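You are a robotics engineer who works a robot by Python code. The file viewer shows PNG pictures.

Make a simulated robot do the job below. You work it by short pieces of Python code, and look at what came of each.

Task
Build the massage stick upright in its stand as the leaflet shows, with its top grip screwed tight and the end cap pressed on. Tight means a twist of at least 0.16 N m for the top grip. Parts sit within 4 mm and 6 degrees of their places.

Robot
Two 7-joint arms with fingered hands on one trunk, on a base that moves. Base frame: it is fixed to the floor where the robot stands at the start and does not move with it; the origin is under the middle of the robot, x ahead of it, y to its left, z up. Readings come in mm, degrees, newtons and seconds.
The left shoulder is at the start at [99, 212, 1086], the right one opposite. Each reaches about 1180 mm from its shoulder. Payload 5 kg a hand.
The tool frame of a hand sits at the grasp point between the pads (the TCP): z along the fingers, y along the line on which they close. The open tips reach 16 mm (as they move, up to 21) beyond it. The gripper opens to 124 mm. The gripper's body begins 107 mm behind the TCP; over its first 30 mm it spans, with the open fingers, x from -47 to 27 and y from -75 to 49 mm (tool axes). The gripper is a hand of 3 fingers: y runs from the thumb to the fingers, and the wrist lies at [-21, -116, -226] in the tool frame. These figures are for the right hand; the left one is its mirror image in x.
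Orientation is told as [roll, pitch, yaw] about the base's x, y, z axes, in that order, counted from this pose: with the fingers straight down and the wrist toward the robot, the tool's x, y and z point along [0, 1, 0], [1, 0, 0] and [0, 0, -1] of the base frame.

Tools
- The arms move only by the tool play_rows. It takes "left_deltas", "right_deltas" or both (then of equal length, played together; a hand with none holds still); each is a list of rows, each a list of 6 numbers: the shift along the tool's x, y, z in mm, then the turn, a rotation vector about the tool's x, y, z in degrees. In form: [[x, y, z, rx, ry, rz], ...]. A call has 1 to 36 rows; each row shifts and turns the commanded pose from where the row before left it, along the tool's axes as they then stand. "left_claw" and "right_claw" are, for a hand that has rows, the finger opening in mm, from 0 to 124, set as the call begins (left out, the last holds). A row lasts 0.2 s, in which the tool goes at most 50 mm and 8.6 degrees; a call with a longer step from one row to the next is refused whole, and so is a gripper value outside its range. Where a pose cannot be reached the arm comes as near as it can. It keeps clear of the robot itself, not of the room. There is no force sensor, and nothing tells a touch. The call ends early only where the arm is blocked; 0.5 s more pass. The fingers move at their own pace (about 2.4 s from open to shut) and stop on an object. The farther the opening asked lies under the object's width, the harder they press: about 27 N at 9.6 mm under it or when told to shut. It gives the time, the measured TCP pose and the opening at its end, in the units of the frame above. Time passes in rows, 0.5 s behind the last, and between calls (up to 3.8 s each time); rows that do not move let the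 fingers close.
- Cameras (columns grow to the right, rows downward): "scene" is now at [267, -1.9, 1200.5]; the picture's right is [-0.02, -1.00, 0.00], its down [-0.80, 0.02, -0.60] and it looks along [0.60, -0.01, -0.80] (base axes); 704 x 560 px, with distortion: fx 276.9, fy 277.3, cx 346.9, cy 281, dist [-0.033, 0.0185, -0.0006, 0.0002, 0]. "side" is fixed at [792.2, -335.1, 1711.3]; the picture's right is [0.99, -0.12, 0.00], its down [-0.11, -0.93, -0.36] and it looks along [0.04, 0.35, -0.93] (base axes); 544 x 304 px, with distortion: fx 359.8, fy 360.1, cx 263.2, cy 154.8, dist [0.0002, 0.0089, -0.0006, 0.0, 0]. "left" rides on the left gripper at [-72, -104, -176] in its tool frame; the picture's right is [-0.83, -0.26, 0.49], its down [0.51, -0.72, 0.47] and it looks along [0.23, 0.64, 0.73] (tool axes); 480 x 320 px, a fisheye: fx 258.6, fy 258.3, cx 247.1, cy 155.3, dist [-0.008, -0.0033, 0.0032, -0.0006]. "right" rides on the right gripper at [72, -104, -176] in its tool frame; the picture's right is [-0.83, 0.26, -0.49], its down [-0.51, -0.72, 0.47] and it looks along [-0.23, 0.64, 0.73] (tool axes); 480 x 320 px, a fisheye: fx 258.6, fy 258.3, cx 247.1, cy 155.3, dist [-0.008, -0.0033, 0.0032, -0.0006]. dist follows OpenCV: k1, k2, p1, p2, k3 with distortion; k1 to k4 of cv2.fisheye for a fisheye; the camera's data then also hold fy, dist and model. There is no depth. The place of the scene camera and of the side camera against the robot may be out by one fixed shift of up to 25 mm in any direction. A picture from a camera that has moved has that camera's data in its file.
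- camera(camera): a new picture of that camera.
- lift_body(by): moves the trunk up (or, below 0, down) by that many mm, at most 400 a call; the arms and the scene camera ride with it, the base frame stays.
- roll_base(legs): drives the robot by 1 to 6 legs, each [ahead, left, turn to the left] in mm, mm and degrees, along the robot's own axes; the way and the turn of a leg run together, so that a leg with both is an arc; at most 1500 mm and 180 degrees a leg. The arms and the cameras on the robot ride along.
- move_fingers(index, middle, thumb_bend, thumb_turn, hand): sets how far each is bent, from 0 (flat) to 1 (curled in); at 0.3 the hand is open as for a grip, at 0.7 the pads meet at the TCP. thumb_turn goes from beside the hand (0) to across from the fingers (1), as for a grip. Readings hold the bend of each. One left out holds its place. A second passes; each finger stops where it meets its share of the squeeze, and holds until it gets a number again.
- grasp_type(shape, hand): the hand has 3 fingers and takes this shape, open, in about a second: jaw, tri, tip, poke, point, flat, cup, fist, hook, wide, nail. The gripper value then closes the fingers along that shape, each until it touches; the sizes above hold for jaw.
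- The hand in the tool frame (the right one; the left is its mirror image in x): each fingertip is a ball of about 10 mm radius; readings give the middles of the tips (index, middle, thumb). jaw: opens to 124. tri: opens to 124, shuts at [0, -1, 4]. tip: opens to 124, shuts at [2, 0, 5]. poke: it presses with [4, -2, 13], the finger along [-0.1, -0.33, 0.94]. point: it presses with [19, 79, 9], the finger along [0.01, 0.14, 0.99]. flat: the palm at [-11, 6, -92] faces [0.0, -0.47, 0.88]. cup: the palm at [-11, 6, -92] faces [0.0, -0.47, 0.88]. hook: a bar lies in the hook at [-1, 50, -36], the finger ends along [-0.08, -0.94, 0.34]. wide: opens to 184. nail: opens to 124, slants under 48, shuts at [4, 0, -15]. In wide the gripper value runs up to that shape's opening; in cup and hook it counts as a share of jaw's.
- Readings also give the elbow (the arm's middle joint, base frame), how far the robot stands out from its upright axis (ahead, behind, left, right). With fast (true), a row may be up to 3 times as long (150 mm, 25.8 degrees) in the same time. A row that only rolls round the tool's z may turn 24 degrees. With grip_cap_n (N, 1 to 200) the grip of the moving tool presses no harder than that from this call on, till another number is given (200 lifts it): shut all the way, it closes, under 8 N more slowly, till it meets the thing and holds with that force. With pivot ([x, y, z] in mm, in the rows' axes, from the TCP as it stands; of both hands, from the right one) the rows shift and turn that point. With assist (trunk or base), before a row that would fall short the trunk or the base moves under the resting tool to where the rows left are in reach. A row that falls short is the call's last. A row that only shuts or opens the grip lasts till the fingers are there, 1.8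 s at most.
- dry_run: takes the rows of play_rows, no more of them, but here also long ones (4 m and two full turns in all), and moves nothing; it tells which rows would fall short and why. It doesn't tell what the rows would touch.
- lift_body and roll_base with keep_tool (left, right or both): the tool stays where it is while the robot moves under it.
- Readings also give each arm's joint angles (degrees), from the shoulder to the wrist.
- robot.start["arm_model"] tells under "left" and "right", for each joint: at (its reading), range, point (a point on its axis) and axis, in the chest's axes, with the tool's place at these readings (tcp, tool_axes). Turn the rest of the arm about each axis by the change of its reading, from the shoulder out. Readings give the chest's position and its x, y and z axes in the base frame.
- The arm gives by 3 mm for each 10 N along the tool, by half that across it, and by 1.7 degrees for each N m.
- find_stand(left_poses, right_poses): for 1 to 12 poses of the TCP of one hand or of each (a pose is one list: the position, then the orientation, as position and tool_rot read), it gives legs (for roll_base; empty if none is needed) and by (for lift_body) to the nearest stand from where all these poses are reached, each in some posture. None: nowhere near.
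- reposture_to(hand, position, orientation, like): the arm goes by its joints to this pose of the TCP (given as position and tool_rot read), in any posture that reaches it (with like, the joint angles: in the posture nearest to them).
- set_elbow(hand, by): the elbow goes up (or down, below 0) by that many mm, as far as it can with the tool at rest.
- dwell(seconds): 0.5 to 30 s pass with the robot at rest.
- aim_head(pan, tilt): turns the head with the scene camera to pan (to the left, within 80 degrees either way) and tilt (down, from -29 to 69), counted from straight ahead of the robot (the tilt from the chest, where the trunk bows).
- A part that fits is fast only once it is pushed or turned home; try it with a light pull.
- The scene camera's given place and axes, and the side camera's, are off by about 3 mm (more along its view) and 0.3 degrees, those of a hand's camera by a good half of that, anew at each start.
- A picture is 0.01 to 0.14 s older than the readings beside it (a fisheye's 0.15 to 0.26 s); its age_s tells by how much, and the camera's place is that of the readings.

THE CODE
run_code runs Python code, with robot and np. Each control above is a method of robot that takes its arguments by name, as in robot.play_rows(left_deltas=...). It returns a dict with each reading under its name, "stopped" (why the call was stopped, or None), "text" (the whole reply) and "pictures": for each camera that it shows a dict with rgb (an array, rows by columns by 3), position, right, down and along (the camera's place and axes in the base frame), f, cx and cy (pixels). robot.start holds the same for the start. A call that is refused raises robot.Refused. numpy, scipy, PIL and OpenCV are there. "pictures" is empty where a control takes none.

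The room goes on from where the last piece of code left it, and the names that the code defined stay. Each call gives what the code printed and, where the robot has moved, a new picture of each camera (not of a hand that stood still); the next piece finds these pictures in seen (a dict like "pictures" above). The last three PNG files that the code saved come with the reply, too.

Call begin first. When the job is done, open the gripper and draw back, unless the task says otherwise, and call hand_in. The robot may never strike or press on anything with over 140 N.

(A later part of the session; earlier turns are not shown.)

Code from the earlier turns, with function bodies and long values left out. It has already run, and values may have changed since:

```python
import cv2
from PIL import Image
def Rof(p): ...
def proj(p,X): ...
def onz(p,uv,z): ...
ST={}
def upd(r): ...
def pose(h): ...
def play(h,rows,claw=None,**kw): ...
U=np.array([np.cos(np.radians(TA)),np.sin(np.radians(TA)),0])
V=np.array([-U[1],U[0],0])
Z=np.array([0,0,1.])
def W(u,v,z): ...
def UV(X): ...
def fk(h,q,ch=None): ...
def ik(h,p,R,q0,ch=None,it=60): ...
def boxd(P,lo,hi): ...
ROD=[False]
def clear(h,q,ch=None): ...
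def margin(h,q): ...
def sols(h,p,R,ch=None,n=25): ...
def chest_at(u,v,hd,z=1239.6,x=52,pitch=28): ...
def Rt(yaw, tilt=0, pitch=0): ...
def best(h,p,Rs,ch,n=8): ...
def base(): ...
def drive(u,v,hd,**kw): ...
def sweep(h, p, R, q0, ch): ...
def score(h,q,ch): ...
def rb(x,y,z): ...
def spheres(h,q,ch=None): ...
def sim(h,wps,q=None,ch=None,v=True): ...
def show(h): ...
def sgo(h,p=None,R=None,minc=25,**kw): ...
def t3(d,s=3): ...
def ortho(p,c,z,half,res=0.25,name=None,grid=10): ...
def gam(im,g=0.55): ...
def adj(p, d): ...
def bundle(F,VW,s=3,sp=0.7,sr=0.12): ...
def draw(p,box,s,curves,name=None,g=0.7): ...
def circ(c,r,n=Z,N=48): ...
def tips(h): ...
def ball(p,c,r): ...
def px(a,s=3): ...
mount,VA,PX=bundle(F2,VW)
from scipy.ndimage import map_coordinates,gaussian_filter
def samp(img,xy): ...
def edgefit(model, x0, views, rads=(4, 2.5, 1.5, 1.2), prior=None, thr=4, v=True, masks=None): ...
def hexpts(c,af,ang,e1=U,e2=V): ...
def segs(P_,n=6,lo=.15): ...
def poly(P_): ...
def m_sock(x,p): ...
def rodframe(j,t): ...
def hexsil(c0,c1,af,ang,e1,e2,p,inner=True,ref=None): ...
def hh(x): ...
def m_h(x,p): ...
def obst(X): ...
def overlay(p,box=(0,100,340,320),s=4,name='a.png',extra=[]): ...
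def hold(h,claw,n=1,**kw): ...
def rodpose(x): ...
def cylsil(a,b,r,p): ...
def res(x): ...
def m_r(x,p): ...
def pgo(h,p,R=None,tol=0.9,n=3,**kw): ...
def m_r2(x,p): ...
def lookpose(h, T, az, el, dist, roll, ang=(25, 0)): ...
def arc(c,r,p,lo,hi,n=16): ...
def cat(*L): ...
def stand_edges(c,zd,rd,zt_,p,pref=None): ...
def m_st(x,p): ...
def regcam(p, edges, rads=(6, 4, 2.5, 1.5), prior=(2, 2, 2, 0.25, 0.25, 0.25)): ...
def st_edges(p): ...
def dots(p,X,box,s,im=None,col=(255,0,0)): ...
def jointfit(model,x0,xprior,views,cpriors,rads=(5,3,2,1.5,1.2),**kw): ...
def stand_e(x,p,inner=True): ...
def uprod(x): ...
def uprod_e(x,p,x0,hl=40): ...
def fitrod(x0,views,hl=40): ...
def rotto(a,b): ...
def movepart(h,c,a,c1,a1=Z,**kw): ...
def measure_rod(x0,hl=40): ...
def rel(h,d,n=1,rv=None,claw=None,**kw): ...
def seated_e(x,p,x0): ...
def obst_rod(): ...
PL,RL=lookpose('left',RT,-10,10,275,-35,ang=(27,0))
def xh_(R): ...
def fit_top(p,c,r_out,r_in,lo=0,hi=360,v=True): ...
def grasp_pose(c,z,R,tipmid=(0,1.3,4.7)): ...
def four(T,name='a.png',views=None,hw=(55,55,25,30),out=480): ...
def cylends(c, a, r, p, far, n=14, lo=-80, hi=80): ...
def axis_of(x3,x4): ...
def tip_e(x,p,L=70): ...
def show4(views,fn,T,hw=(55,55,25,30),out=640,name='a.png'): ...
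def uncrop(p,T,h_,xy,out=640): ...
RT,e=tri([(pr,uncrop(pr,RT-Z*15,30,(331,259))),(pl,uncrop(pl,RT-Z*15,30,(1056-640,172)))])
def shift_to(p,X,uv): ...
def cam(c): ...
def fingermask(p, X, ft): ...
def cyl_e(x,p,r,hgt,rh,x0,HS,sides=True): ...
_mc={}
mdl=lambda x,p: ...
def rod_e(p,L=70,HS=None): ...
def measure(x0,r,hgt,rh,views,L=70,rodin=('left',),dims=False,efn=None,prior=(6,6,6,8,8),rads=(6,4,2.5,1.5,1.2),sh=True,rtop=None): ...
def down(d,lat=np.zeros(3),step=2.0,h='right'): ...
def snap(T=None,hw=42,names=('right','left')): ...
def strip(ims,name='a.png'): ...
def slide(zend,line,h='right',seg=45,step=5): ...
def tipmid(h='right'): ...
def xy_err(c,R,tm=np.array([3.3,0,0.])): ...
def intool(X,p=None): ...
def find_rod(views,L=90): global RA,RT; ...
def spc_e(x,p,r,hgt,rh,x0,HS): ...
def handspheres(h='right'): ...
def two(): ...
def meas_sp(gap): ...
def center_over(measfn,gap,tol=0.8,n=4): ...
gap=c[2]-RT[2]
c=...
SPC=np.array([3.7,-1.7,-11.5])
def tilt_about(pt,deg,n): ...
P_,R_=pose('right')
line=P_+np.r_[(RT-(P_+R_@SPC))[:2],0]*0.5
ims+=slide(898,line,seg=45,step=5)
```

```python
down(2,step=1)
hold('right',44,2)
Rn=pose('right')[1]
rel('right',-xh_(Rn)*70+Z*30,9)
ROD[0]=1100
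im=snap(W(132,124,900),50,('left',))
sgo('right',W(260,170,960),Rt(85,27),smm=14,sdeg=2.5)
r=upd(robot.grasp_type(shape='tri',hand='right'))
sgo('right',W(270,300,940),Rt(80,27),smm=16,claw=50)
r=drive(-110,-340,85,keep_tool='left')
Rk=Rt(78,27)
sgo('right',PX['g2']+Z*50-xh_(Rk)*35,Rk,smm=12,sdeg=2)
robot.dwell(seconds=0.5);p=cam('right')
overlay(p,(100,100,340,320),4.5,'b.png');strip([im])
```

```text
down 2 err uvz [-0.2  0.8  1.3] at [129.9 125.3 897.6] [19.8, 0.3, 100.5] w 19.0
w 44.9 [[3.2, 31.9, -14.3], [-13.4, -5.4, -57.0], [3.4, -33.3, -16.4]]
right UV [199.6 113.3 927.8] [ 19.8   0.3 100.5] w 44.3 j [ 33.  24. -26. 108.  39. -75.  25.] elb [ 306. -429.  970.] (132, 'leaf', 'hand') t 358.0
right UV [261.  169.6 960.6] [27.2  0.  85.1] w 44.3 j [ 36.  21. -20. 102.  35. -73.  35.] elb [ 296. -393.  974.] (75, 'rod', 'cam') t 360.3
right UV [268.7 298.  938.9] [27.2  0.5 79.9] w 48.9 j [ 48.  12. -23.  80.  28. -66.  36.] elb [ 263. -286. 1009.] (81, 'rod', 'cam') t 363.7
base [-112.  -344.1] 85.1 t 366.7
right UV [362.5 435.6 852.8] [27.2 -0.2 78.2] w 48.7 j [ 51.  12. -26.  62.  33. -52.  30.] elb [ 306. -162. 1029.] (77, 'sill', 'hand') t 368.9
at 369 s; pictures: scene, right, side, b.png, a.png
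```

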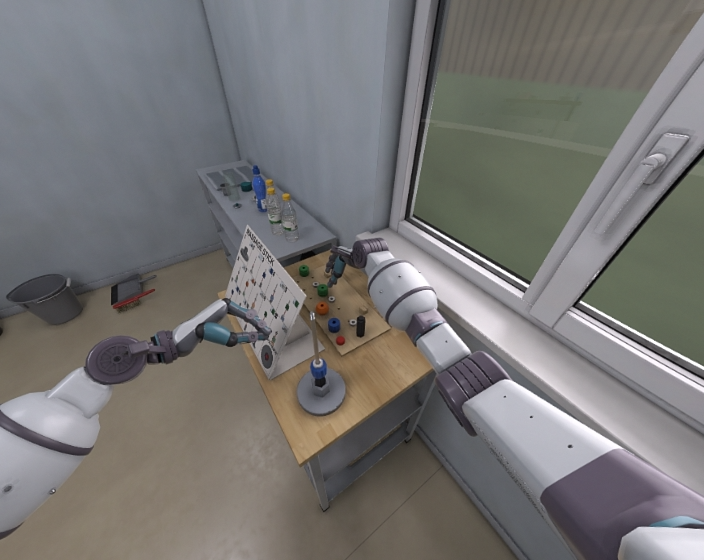

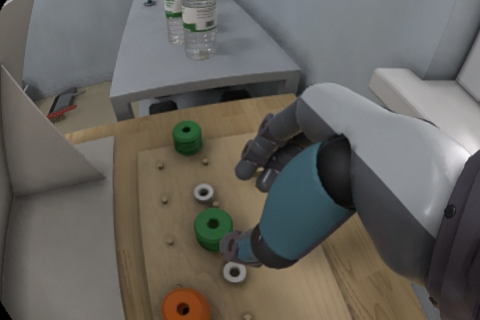

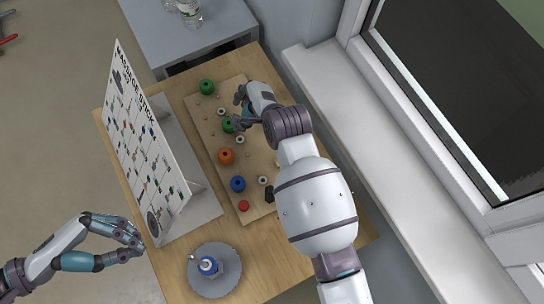

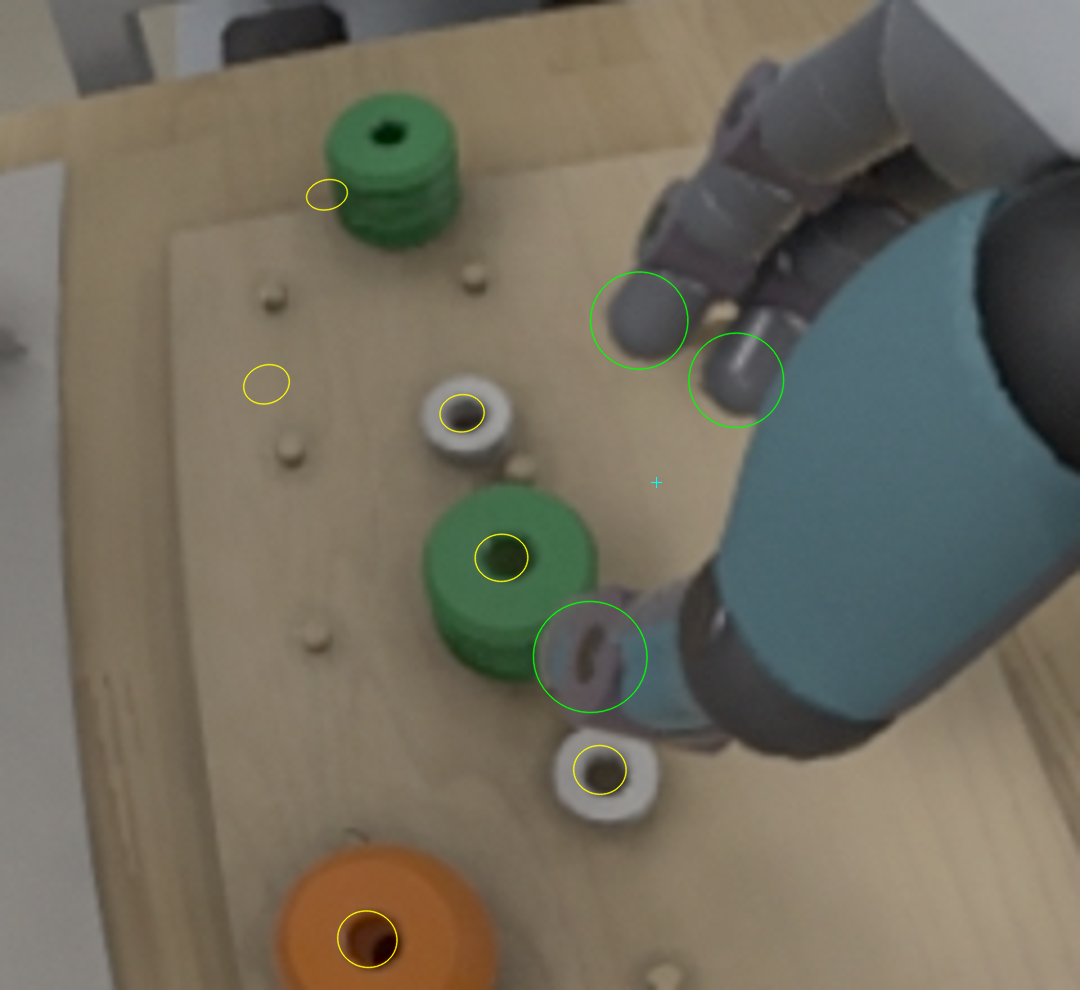

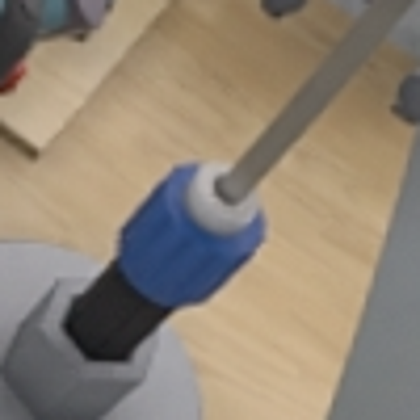

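```python
def pick_roller(k,Rk,r_out,zc=791,cap=14,arcs=(100,360)):
    p=cam('right');PX[k]=fit_top(p,PX[k],r_out,5.9,*arcs)
    Pg=grasp_pose(PX[k],zc,Rk)
    sgo('right',Pg+Z*45,Rk,smm=8,sdeg=1.5)
    for zt_ in (22,8,0):
        p0=pose('right')[0];e=down(p0[2]-Pg[2]-zt_,np.r_[(Pg-p0)[:2],0]*0.8,step=3.5)
        if e[2]>2.8 or np.linalg.norm(e[:2])>3.5: print('contact?');strip([snap(names=('right','scene'))]);return False
    ims=[snap(hw=50,names=('right',))]
    hold('right',0,2,grip_cap_n=cap);ims.append(snap(hw=50,names=('right',)))
    rel('right',Z*20,5);ims.append(snap(hw=50,names=('right',)));print(ST['right_fingertips'])
    strip(ims);return True
PX['g1']=fit_top(p,onz(p,(np.array([388,133])+.5)/4.5-.5+100,803.6),19.5,5.9,90,270);print(UV(PX['g1']))
pick_roller('g2',Rk,19.7)
```

```text
fit [331.75, 594.32, 18.75, 5.32] med res px 0.09 n [60]
[331.7 594.3 803.6]
fit [335.17, 450.92, 19.7, 5.85] med res px 0.29 n [60]
right UV [337.1 446.9 842.5] [26.7 -0.2 77.5] w 48.7 j [ 51.  10. -27.  60.  29. -50.  32.] elb [ 292. -149. 1028.] (100, 'sill', 'fore') t 370.6
down 25.31226933631467 err uvz [-1.2  0.5 -0.9] at [335.2 448.8 816.3] [26.8, -0.2, 77.7] w 48.7
down 13.112269336314625 err uvz [0.3 1.5 0.6] at [336.3 450.2 803.8] [26.8, -0.3, 77.6] w 48.7
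down 8.612269336314625 err uvz [ 1.8 -0.2 -0.8] at [338.1 448.7 794.4] [26.8, -0.1, 77.6] w 48.7
w 32.0 [[11.8, 26.0, 4.9], [-11.6, 25.6, 3.9], [-0.7, -25.8, 2.5]]
right UV [335.2 446.5 815.5] [26.8 -0.2 77.5] w 32.0 j [ 51.   9. -26.  57.  30. -48.  31.] elb [ 282. -150. 1028.] (86, 'grip', 'fore') t 378.9
[[11.8, 26.0, 4.9], [-11.6, 25.6, 3.9], [-0.7, -25.8, 2.5]]
at 379 s; pictures: scene, right, side, a.png
```

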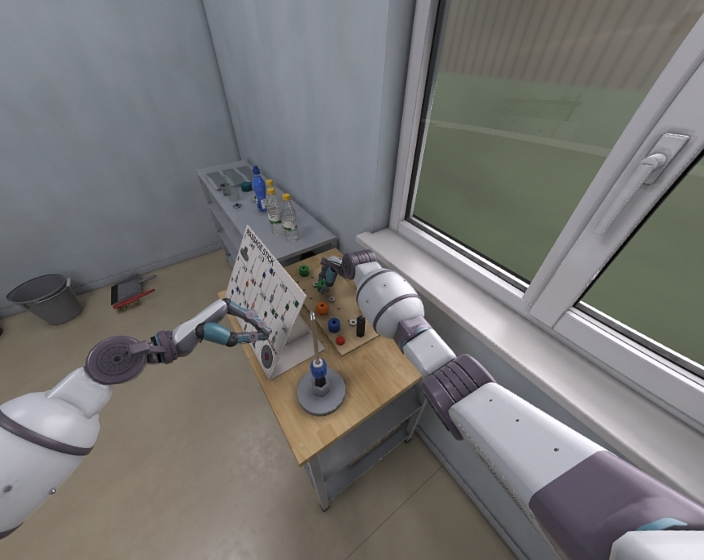

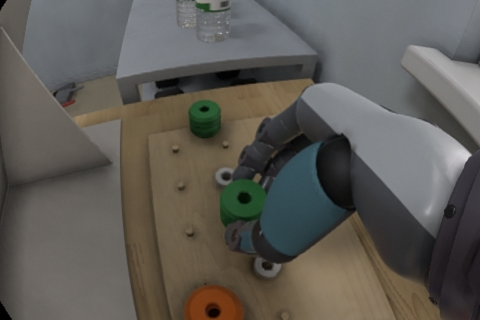

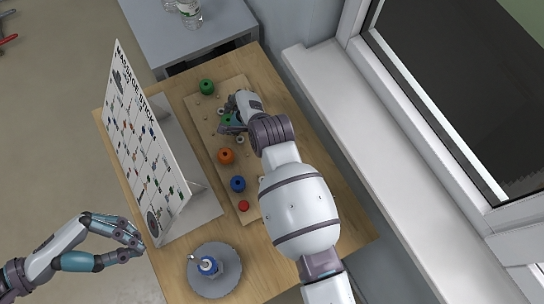

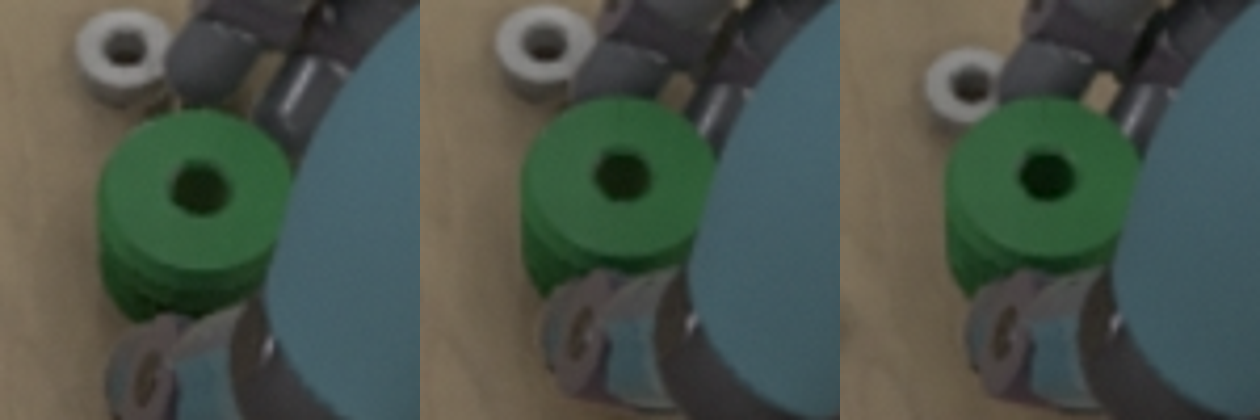

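```python
def cyl_e(x,p,r,hgt,rh,x0,HS):
    def one(x):
        c=W(*x[:3]);a=axis_of(x[3],x[4]);t=c+a*hgt;nm=p['name'];hc=UV(p['position'])[2]
        if nm=='right': L_=[cylends(t,a,r,p,True,16,-50,85),cylends(t,a,rh,p,True,16,-170,170),cylends(t,a,r,p,False,10,-70,40),segs(cylsil(c,t,r+0.6,p),6)]
        elif nm=='side': L_=[cylends(t,a,r,p,True,20,-85,85),cylends(t,a,rh,p,True,16,-170,170),cylends(c,a,r,p,False,14,-75,75)]
        elif nm=='scene': L_=[cylends(t,a,r,p,True,14),cylends(c,a,r,p,False,14),segs(cylsil(c,t,r,p),6)]
        else:
            L_=[cylends(c,a,r,p,hc<x0[2],14,-65,65),segs(cylsil(c,t,r,p),10,.08)]
            if abs(hc-x0[2]-hgt)>25: L_.append(cylends(t,a,r,p,hc>x0[2]+hgt,12,-65,65))
        return cat(*L_)
    X,T=one(x);key=(id(p),tuple(x0))
    if key not in _mc: _mc[key]=fingermask(p,one(x0)[0],HS)
    return X[_mc[key]],T[_mc[key]]
PL2,RL2=lookpose('left',RT,32,8,275,-45,ang=(27,0))
def to_rod(Rp_,dz,drive_=True):
    p0=pose('right')[0];rel('right',Z*(900-p0[2]),7) if p0[2]<890 else None
    u_=UV(pose('right')[0])
    sgo('right',W(330,min(u_[1],420),1020),rotto(Z,Z)@pose('right')[1],smm=15)
    if drive_: drive(-145,-450,85,keep_tool='left')
    sgo('right',W(250,180,RT[2]+dz),Rp_,smm=15,sdeg=2)
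    ROD[0]=0
    sgo('right',RT+Z*dz-xh_(Rp_)*45,Rp_,smm=10,sdeg=2)
Rpl=Rt(100,27)
to_rod(Rpl,40)
vs=two();find_rod(vs)
P_,R_=pose('right');x0=np.r_[UV(P_+R_@np.array([0,0.5,4.5])-Z*21),0,0]
xc,c,a=measure(x0,20,34,5.9,vs+[cam('scene'),cam('side')],rodin=('left','right','scene'),rtop=19.5,dims=True)
```

```text
right UV [335.5 447.6 897.1] [26.8 -0.2 77.5] w 32.0 j [ 52.  11. -27.  66.  29. -57.  35.] elb [ 300. -151. 1035.] (106, 'rod', 'fore') t 381.4
right UV [ 335.3  418.8 1020. ] [26.6  0.3 78. ] w 32.0 j [ 55.  15. -27.  80.  32. -70.  41.] elb [ 338. -159. 1058.] (117, 'wall', 'fore') t 383.8
base [-142.7 -447.3] 84.8 t 386.8
right UV [ 249.7  178.4 1134.9] [ 27.2  -0.5 100. ] w 31.9 j [ 53.  24. -22. 101.  54. -85.  30.] elb [ 362. -322. 1065.] (118, 'sill', 'upper') t 389.9
right UV [ 177.3  113.7 1137. ] [ 27.    0.4 100.2] w 31.9 j [ 48.  25. -24. 115.  51. -90.  39.] elb [ 356. -347. 1039.] (111, 'sill', 'upper') t 392.3
fit [131.31, 125.86, 0.34, -0.12] med res px 0.1 n [28, 26]
x [173.62, 118.07, 1114.02, 1.02, 3.05, 19.58, 32.82] cams [[-0.2, -1.3, -0.4, 0.0, -0.0, 0.0], [0.3, -0.6, -0.2, 0.0, 0.0, 0.0], [-0.5, 2.8, 0.1, -0.0, -0.0, -0.0], [-0.8, 0.2, -0.1, -0.0, -0.0, 0.0]]
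bottom - tip (u,v,z) [42.31, -7.79, 17.96] lean [1.  3.1]
at 393 s; pictures: scene, right, side, a.png
```

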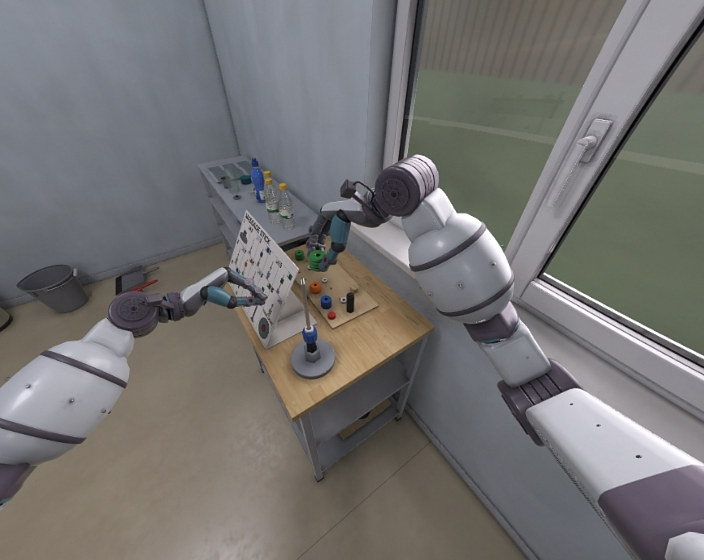

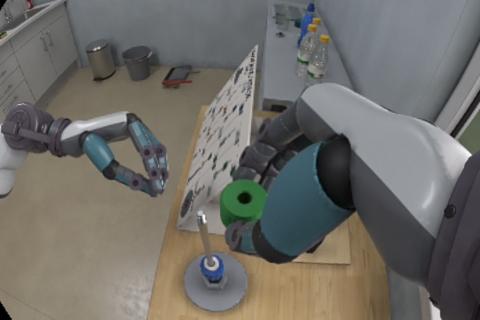

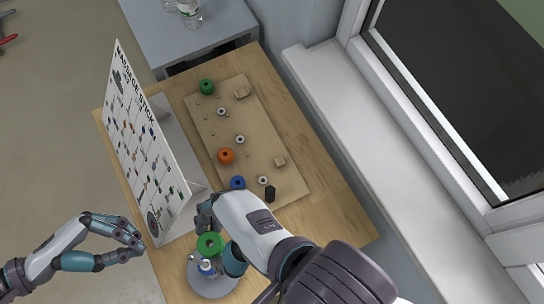

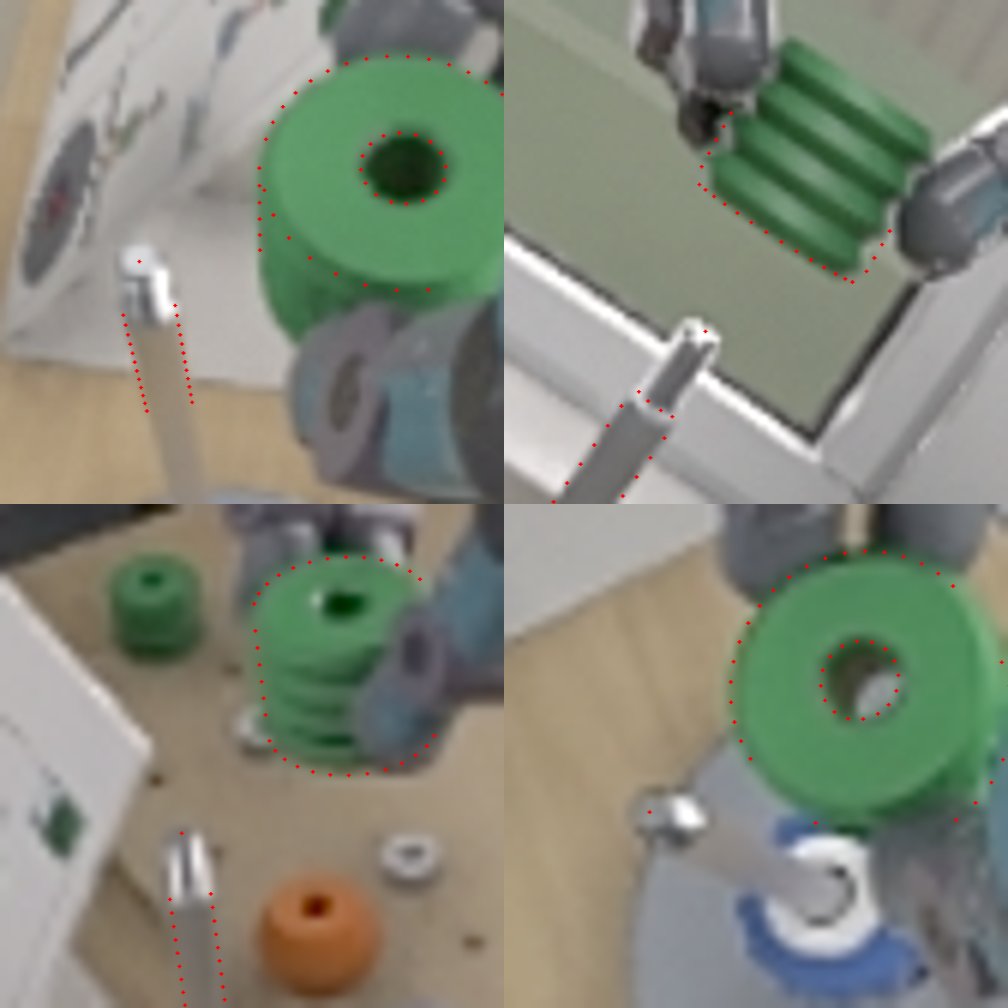

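```python
def rev_sil(c,a,prof,p):
    # prof: list of (height, radius, dr/dh); outline points of a body of revolution
    X=[];T=[]
    for h_,r,s in prof:
        o=c+a*h_;d=p['position']-o;dz=d@a;dr=d-a*dz;D=np.linalg.norm(dr);e1=dr/D;e2=np.cross(a,e1)
        cs=(r+s*dz)/D
        if abs(cs)>=0.95: cs=np.sign(cs)*0.95
        for sg in(1,-1):
            n=cs*e1+sg*np.sqrt(1-cs*cs)*e2;X.append(o+r*n);N_=n-s*a;t=np.cross(N_,X[-1]-p['position']);T.append(t/np.linalg.norm(t))
    return np.array(X),np.array(T)
def green_e(x,p,r,hgt,rh,x0,HS):
    if p['name']!='left': return cyl_e(x,p,19.3,hgt,rh,x0,HS)
    def one(x):
        c=W(*x[:3]);a=axis_of(x[3],x[4]);hc=UV(p['position'])[2]
        pr_=[(hgt*(i+.5)/4+d,r,0) for i in range(4) for d in(-.6,0,.6)]
        return cat(cylends(c,a,17.5,p,hc<x0[2],14,-60,60),rev_sil(c,a,pr_,p))
    X,T=one(x);key=(id(p),tuple(x0))
    if key not in _mc: _mc[key]=fingermask(p,one(x0)[0],[(c,r-1.5) for c,r in HS])
    return X[_mc[key]],T[_mc[key]]
def twoleft():
    robot.dwell(seconds=0.5);a_=cam('left')
    nearA=np.linalg.norm(pose('left')[0]-PL)<20
    P2,R2=(PL2,RL2) if nearA else (PL,RL)
    sgo('left',P2,R2,smm=14,sdeg=3.5,q=True);robot.dwell(seconds=0.6)
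    return [cam('right'),a_,cam('left')]
movepart('right',c,a,RT+Z*6,Z,smm=6,sdeg=1.2)
def meas_g(gap,lean=(0,0)): return measure(np.r_[UV(RT)+[0,0,gap],lean],20,33.5,5.9,twoleft(),efn=green_e,rads=(4,2.5,1.5,1.2),prior=(6,6,6,3,3))
xc,c,a=meas_g(6)
```

```text
right UV [ 134.8  121.  1124. ] [ 26.6  -2.8 100. ] w 29.3 j [ 46.  23. -27. 118.  45. -87.  41.] elb [ 333. -348. 1023.] (122, 'sill', 'upper') t 394.8
x [130.81, 127.13, 1099.69, 2.27, -1.39] cams [[0.3, -2.1, -0.2, 0.0, 0.0, -0.0], [-0.3, -0.3, -0.9, -0.0, 0.0, -0.0], [-0.4, -0.4, -0.1, 0.0, -0.0, 0.0]]
bottom - tip (u,v,z) [-0.5, 1.28, 3.63] lean [ 2.3 -1.4]
at 399 s; pictures: scene, right, left, side, a.png
```

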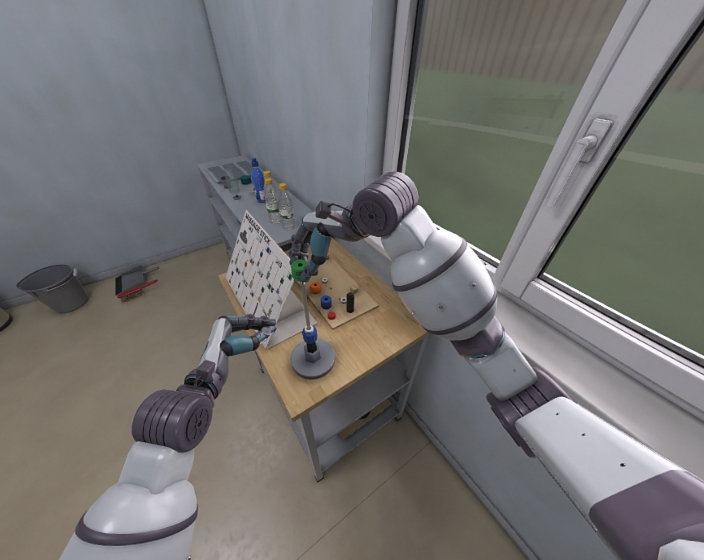

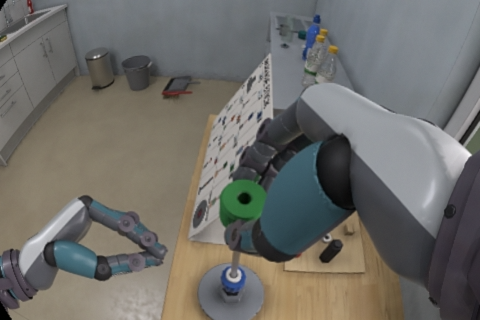

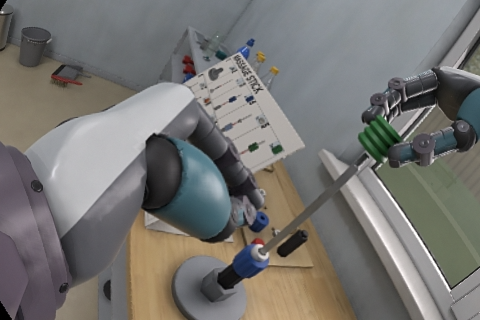

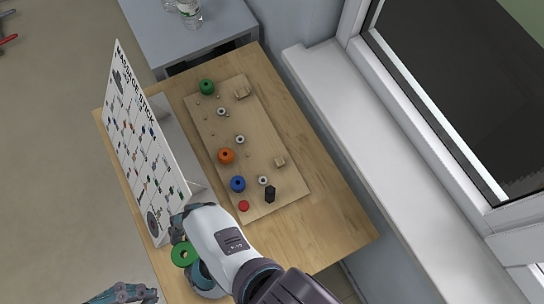

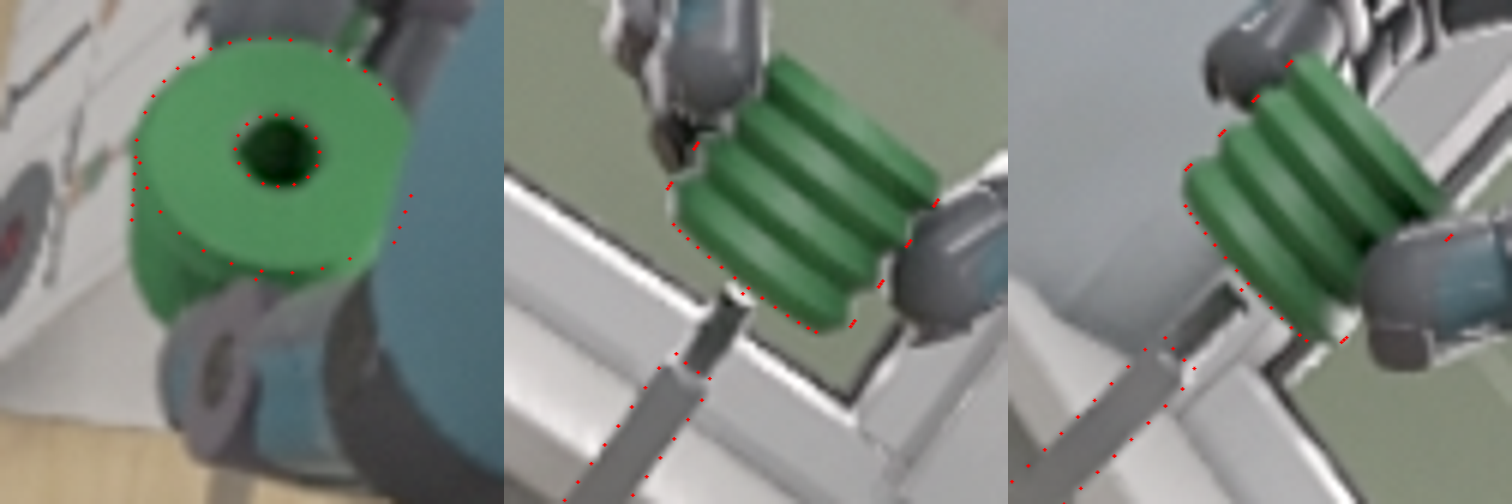

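```python
print(ST['right_fingertips'])
movepart('right',c,a,RT+Z*3.6,axis_of(1.0,-0.5),smm=1.0,sdeg=0.8)
xc,c,a=measure(np.r_[UV(RT)+[0,0,3.6],1,-0.5],19.6,33.5,5.9,twoleft(),efn=green_e,rads=(3,2,1.5,1.2),prior=(6,6,6,3,3))
def thread(c,steps,name='b.png'):
    ims=[];lat=np.r_[(RT-c)[:2],0]*0.8;p0=pose('right')[0];line=p0+lat;zc=p0[2]
    for i,d in enumerate(steps):
        e=down(d,lat);zc-=d;lat=np.r_[(line-pose('right')[0])[:2],0]*0.5;ims.append(snap(pose('right')[0]-Z*12,48))
        if pose('right')[0][2]-zc>3: print('blocked?');strip(ims,name);return None
    strip(ims,name);return line
if np.linalg.norm((RT-c)[:2])<1.3: line=thread(c,(c[2]-RT[2]+8,11,14))
```

```text
[[11.8, 26.0, 4.9], [-12.3, 25.6, 4.5], [0.0, -26.1, 4.2]]
right UV [ 134.2  120.1 1124.9] [25.2 -2.3 99.9] w 30.4 j [ 47.  23. -27. 118.  45. -88.  42.] elb [ 334. -341. 1026.] (123, 'sill', 'upper') t 399.8
x [128.58, 126.07, 1100.5, 2.06, -0.16] cams [[-0.3, -2.2, -0.0, 0.0, 0.0, -0.0], [-0.2, -0.8, 0.4, 0.0, -0.0, 0.0], [-0.6, -1.3, 0.1, 0.0, -0.0, -0.0]]
bottom - tip (u,v,z) [-2.73, 0.21, 4.44] lean [ 2.1 -0.2]
at 404 s; pictures: scene, left, side, a.png
```

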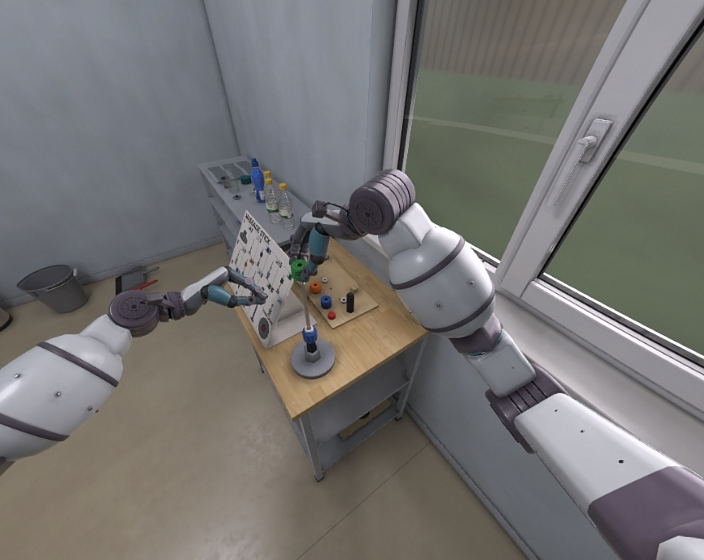

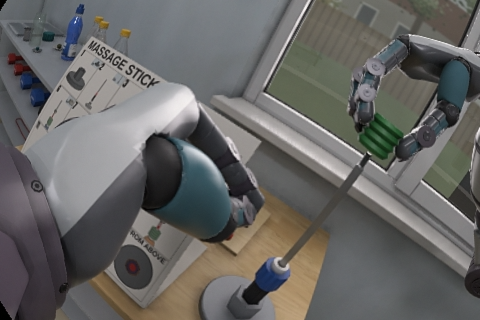

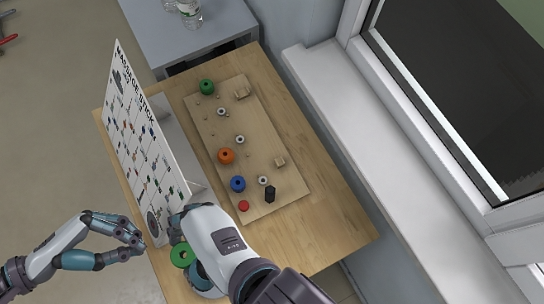

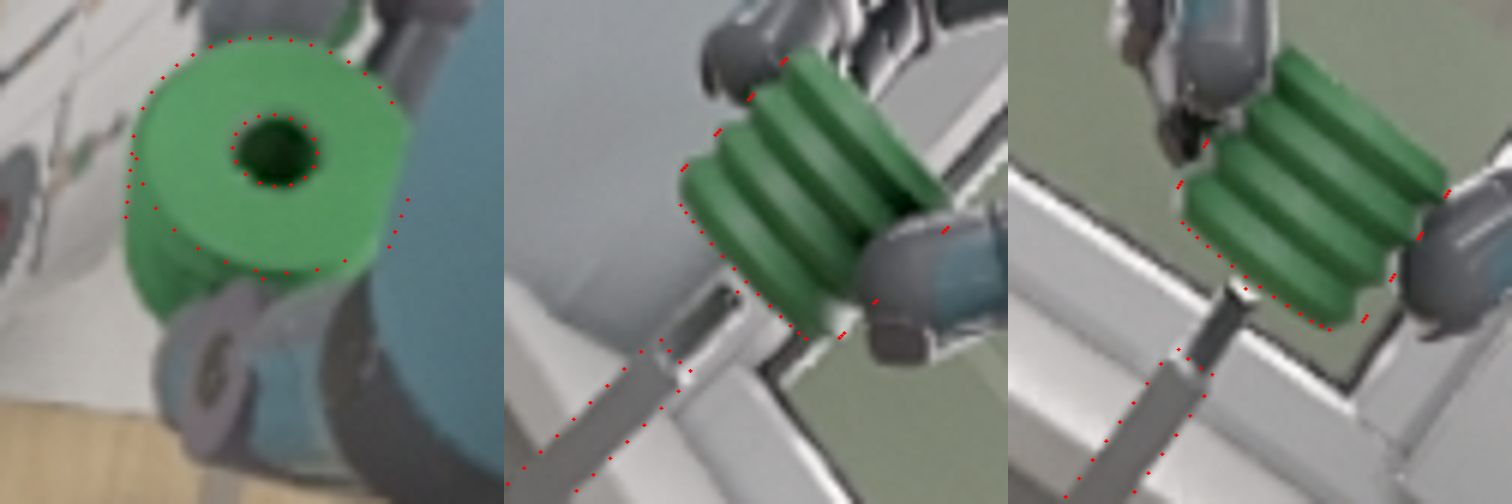

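```python
def rect(p,c,half=30,h0=-35,h1=45,res=0.125):
    d=c-p['position'];d[2]=0;d/=np.linalg.norm(d);s=np.cross(d,Z)   # s: to the right as seen
    ss=np.arange(-half,half,res)+res/2;hh_=np.arange(h1,h0,-res)-res/2
    S_,H_=np.meshgrid(ss,hh_);X=c+S_.reshape(-1,1)*s+H_.reshape(-1,1)*Z
    uv=proj(p,X).astype(np.float32).reshape(len(hh_),len(ss),2)
    return cv2.remap(p['rgb'],uv[...,0],uv[...,1],cv2.INTER_CUBIC),ss,hh_,s
def score_col(im,col):
    f=im.astype(float)+3;R_,G_,B_=f[...,0],f[...,1],f[...,2]
    if col=='green': return (G_-R_)-14
    if col=='blue': return (B_-R_)-28
    if col=='orange': return (R_-B_)-55
    if col=='red': return (R_-G_)-40
    if col=='black': return 62-f.mean(-1)
def side_off(p,col,zlo,zhi,rmin=10,rmax=24,rod=(-34,-19),show_=True):
    im,ss,hh_,s=rect(p,RT,h0=min(-35,rod[0]-1),h1=max(45,zhi+8));g=gaussian_filter(im.astype(float),(2,2,0))
    # rod centre: symmetric edge pair 4.8 mm each side
    rows=(hh_>rod[0])&(hh_<rod[1]);gr=np.linalg.norm(np.gradient(g[rows],axis=1),axis=-1);gr=np.sqrt(gr).mean(0)
    cand=np.arange(-5,5,0.05);sc=[np.interp(x-4.8,ss,gr)+np.interp(x+4.8,ss,gr) for x in cand];rc=cand[int(np.argmax(sc))]
    M=score_col(g,col);mids=[];out=im.copy()
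    for i in np.where((hh_>zlo)&(hh_<zhi))[0][::4]:
        m=M[i]>0;j0=np.searchsorted(ss,rc)
        if not m[j0]: continue
        l=j0
        while l>0 and m[l-1]: l-=1
        r=j0
        while r<len(ss)-1 and m[r+1]: r+=1
        if rmin<(ss[r]-ss[l])/2<rmax: mids.append(((ss[l]+ss[r])/2,hh_[i],(ss[r]-ss[l])/2));out[i-1:i+1,[l,l+1,r-1,r]]=(255,0,0);out[i-1:i+1,(l+r)//2-1:(l+r)//2+1]=(255,255,0)
    j=np.searchsorted(ss,rc);out[::6,j]=(0,255,255)
    for e in(-4.8,4.8): out[np.where(rows)[0][::6],np.searchsorted(ss,rc+e)]=(255,0,0)
    mids=np.array(mids);off=np.median(mids[:,0])-rc
    print('rod at %.2f, part off %.2f (sd %.2f, n %d), r %.1f, lowest %.1f'%(rc,off,mids[:,0].std(),len(mids),np.median(mids[:,2]),mids[:,1].min()))
    return off,s,out
def offset2(views,col,zlo,zhi,name='a.png',**kw):
    o=[side_off(p,col,zlo,zhi,**kw) for p in views];A=np.array([x[1][:2] for x in o]);d=np.linalg.lstsq(A,np.array([x[0] for x in o]),rcond=None)[0]
    Image.fromarray(np.hstack([x[2] for x in o])).save(name);d=np.r_[d,0];print('offset u,v %.2f %.2f'%(d@U,d@V));return d
vs=twoleft();d=offset2(vs[1:],'green',4.5,13)
```

```text
rod at 1.25, part off -0.19 (sd 0.48, n 17), r 18.7, lowest 4.9
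rod at 0.50, part off -3.31 (sd 0.83, n 17), r 17.6, lowest 4.9
offset u,v -4.62 0.96
at 408 s; pictures: scene, left, side, a.png
```

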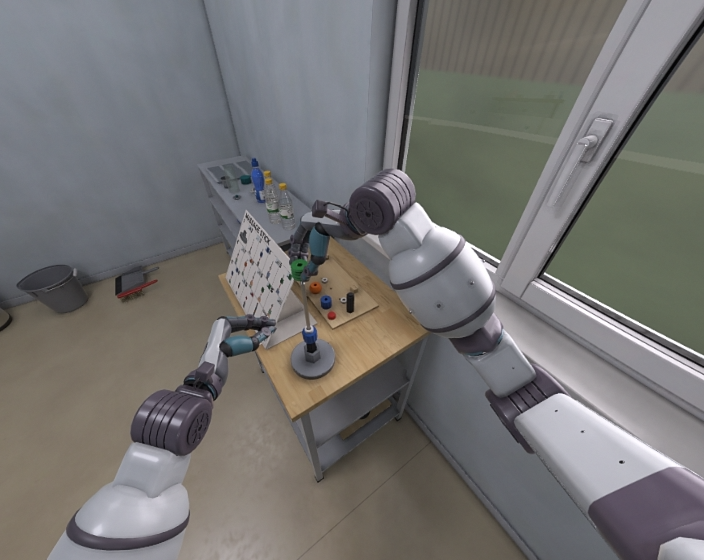

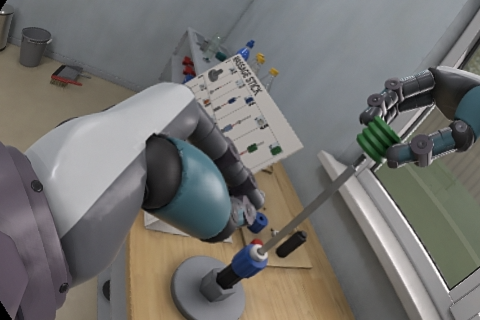

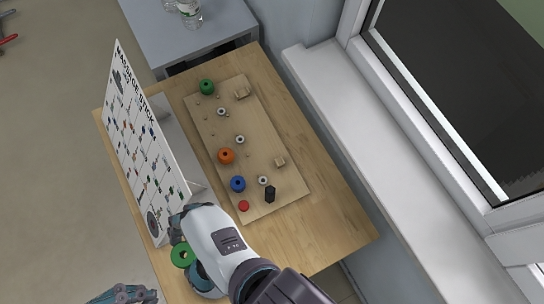

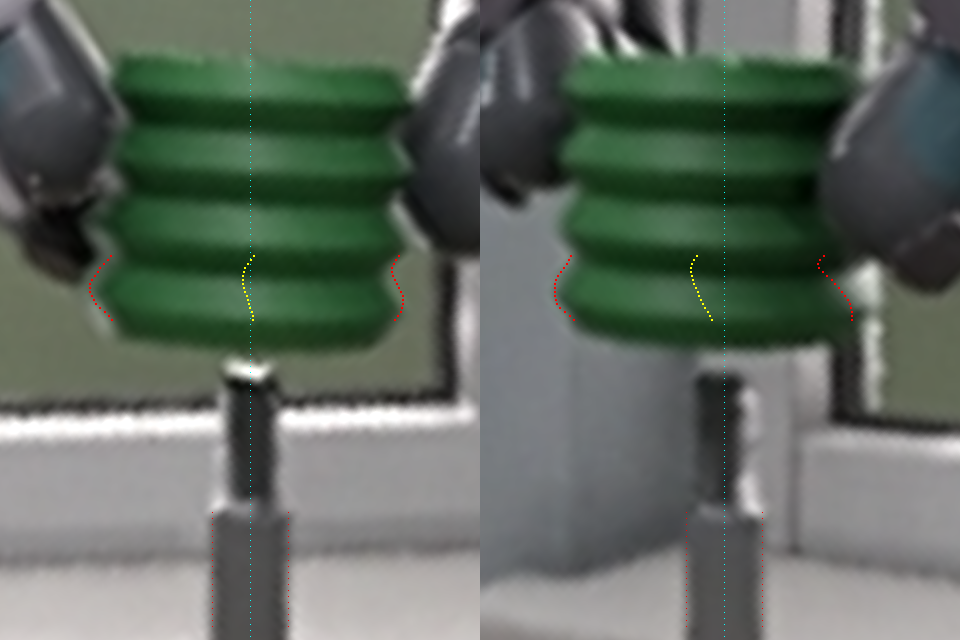

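```python
def side_edges(p,col,zlo,zhi,rod=(-34,-19)):
    im,ss,hh_,s=rect(p,RT,h0=min(-35,rod[0]-1),h1=max(45,zhi+8));g=gaussian_filter(im.astype(float),(2,2,0))
    rows=(hh_>rod[0])&(hh_<rod[1]);gr=np.linalg.norm(np.gradient(g[rows],axis=1),axis=-1);gr=np.sqrt(gr).mean(0)
    cand=np.arange(-5,5,0.05);rc=cand[int(np.argmax([np.interp(x-4.8,ss,gr)+np.interp(x+4.8,ss,gr) for x in cand]))]
    M=score_col(g,col);E=[];out=im.copy();j0=np.searchsorted(ss,rc)
    for i in np.where((hh_>zlo)&(hh_<zhi))[0][::4]:
        m=M[i]>0;l=r=j0
        if m[j0]:
            while l>1 and m[l-1]: l-=1
            while r<len(ss)-2 and m[r+1]: r+=1
        E.append((ss[l]-rc,ss[r]-rc));out[i-1:i+1,[l,l+1,r-1,r]]=(255,0,0)
    out[::6,j0]=(0,255,255)
    for e in(-4.8,4.8): out[np.where(rows)[0][::6],np.searchsorted(ss,rc+e)]=(255,0,0)
    return np.array(E),s,out
def offset2(views,col,zlo,zhi,name='a.png',both=False,**kw):
    views=sorted(views,key=lambda p:-UV(p['position'])[1])
    (EA,sA,oA),(EB,sB,oB)=[side_edges(p,col,zlo,zhi,**kw) for p in views]
    ok=(EA[:,1]-EA[:,0]>10)&(EB[:,1]-EB[:,0]>10);rA=(EA[ok,1]-EA[ok,0])/2
    a_=np.median(EA[ok].mean(1));bl=np.median(EB[ok,0]+rA);bs=np.median(EB[ok].mean(1));b_=bs if both else bl
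    d=np.r_[np.linalg.solve(np.array([sA[:2],sB[:2]]),[a_,b_]),0]
    Image.fromarray(np.hstack([oA,oB])).save(name);print('A %.2f B(left edge) %.2f B(sym) %.2f r %.1f -> offset u,v %.2f %.2f'%(a_,bl,bs,np.median(rA),d@U,d@V));return d
d=offset2(vs[1:],'green',4.5,13)
rel('right',-d,2)
vs=twoleft();d=offset2(vs[1:],'green',4.5,13)
```

```text
A -0.19 B(left edge) -1.69 B(sym) -3.31 r 18.7 -> offset u,v -2.24 0.56
right UV [ 136.5  120.7 1125. ] [25.2 -2.3 99.9] w 32.7 j [ 47.  23. -27. 118.  45. -88.  41.] elb [ 337. -342. 1027.] (121, 'sill', 'upper') t 408.7
A -0.34 B(left edge) -1.09 B(sym) -2.21 r 18.1 -> offset u,v -1.16 0.54
at 413 s; pictures: scene, left, side, a.png
```

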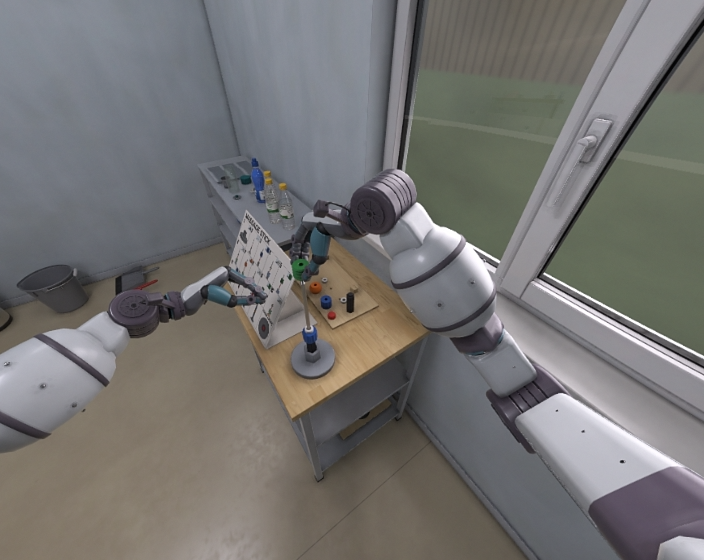

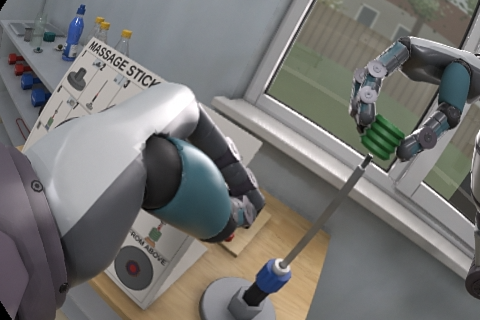

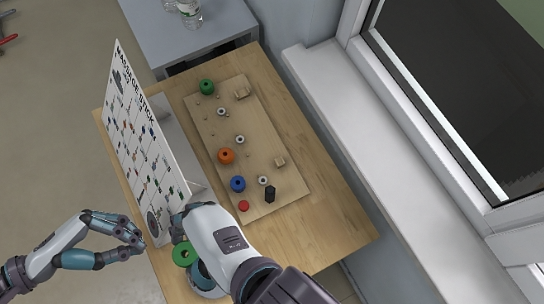

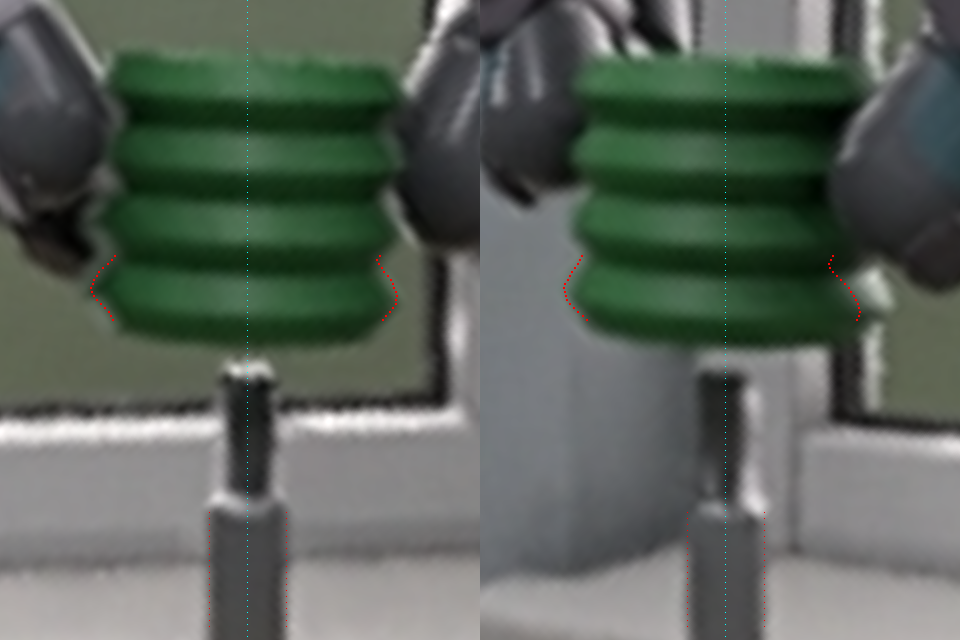

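```python
line=thread(RT+d,(11,12,14))
if line is not None:
    zoff=1125.0-(RT[2]+3.5)   # TCP above the roller's bottom
    ims=slide(909.3+zoff+3,line);strip(ims[-4:],'c.png')
```

```text
down 11 err uvz [-0.2 -1.2  1.2] at [ 137.2  119.2 1114.4] [25.2, -2.3, 99.9] w 32.7
down 12 err uvz [-0.1  0.8  0.4] at [ 137.2  120.6 1102.8] [25.3, -2.3, 100.0] w 30.8
down 14 err uvz [-0.5 -1.3 -0.1] at [ 136.8  119.3 1088.7] [25.2, -2.2, 100.0] w 30.7
down 45 err uvz [0.8 1.  0.8] at [ 138.   121.1 1044.5] [25.2, -2.1, 100.0] w 30.7
down 45 err uvz [ 0.7  0.9 -0.9] at [138.3 121.6 998.6] [25.2, -2.1, 100.0] w 30.7
down 45 err uvz [0.5 1.7 0.2] at [138.1 122.5 953.8] [25.2, -2.1, 100.0] w 30.8
down 16.060385793177147 err uvz [ 0.5 -1.1  0.3] at [138.1 120.  938. ] [25.3, -2.2, 100.0] w 30.8
at 429 s; pictures: scene, right, side, b.png, c.png
```

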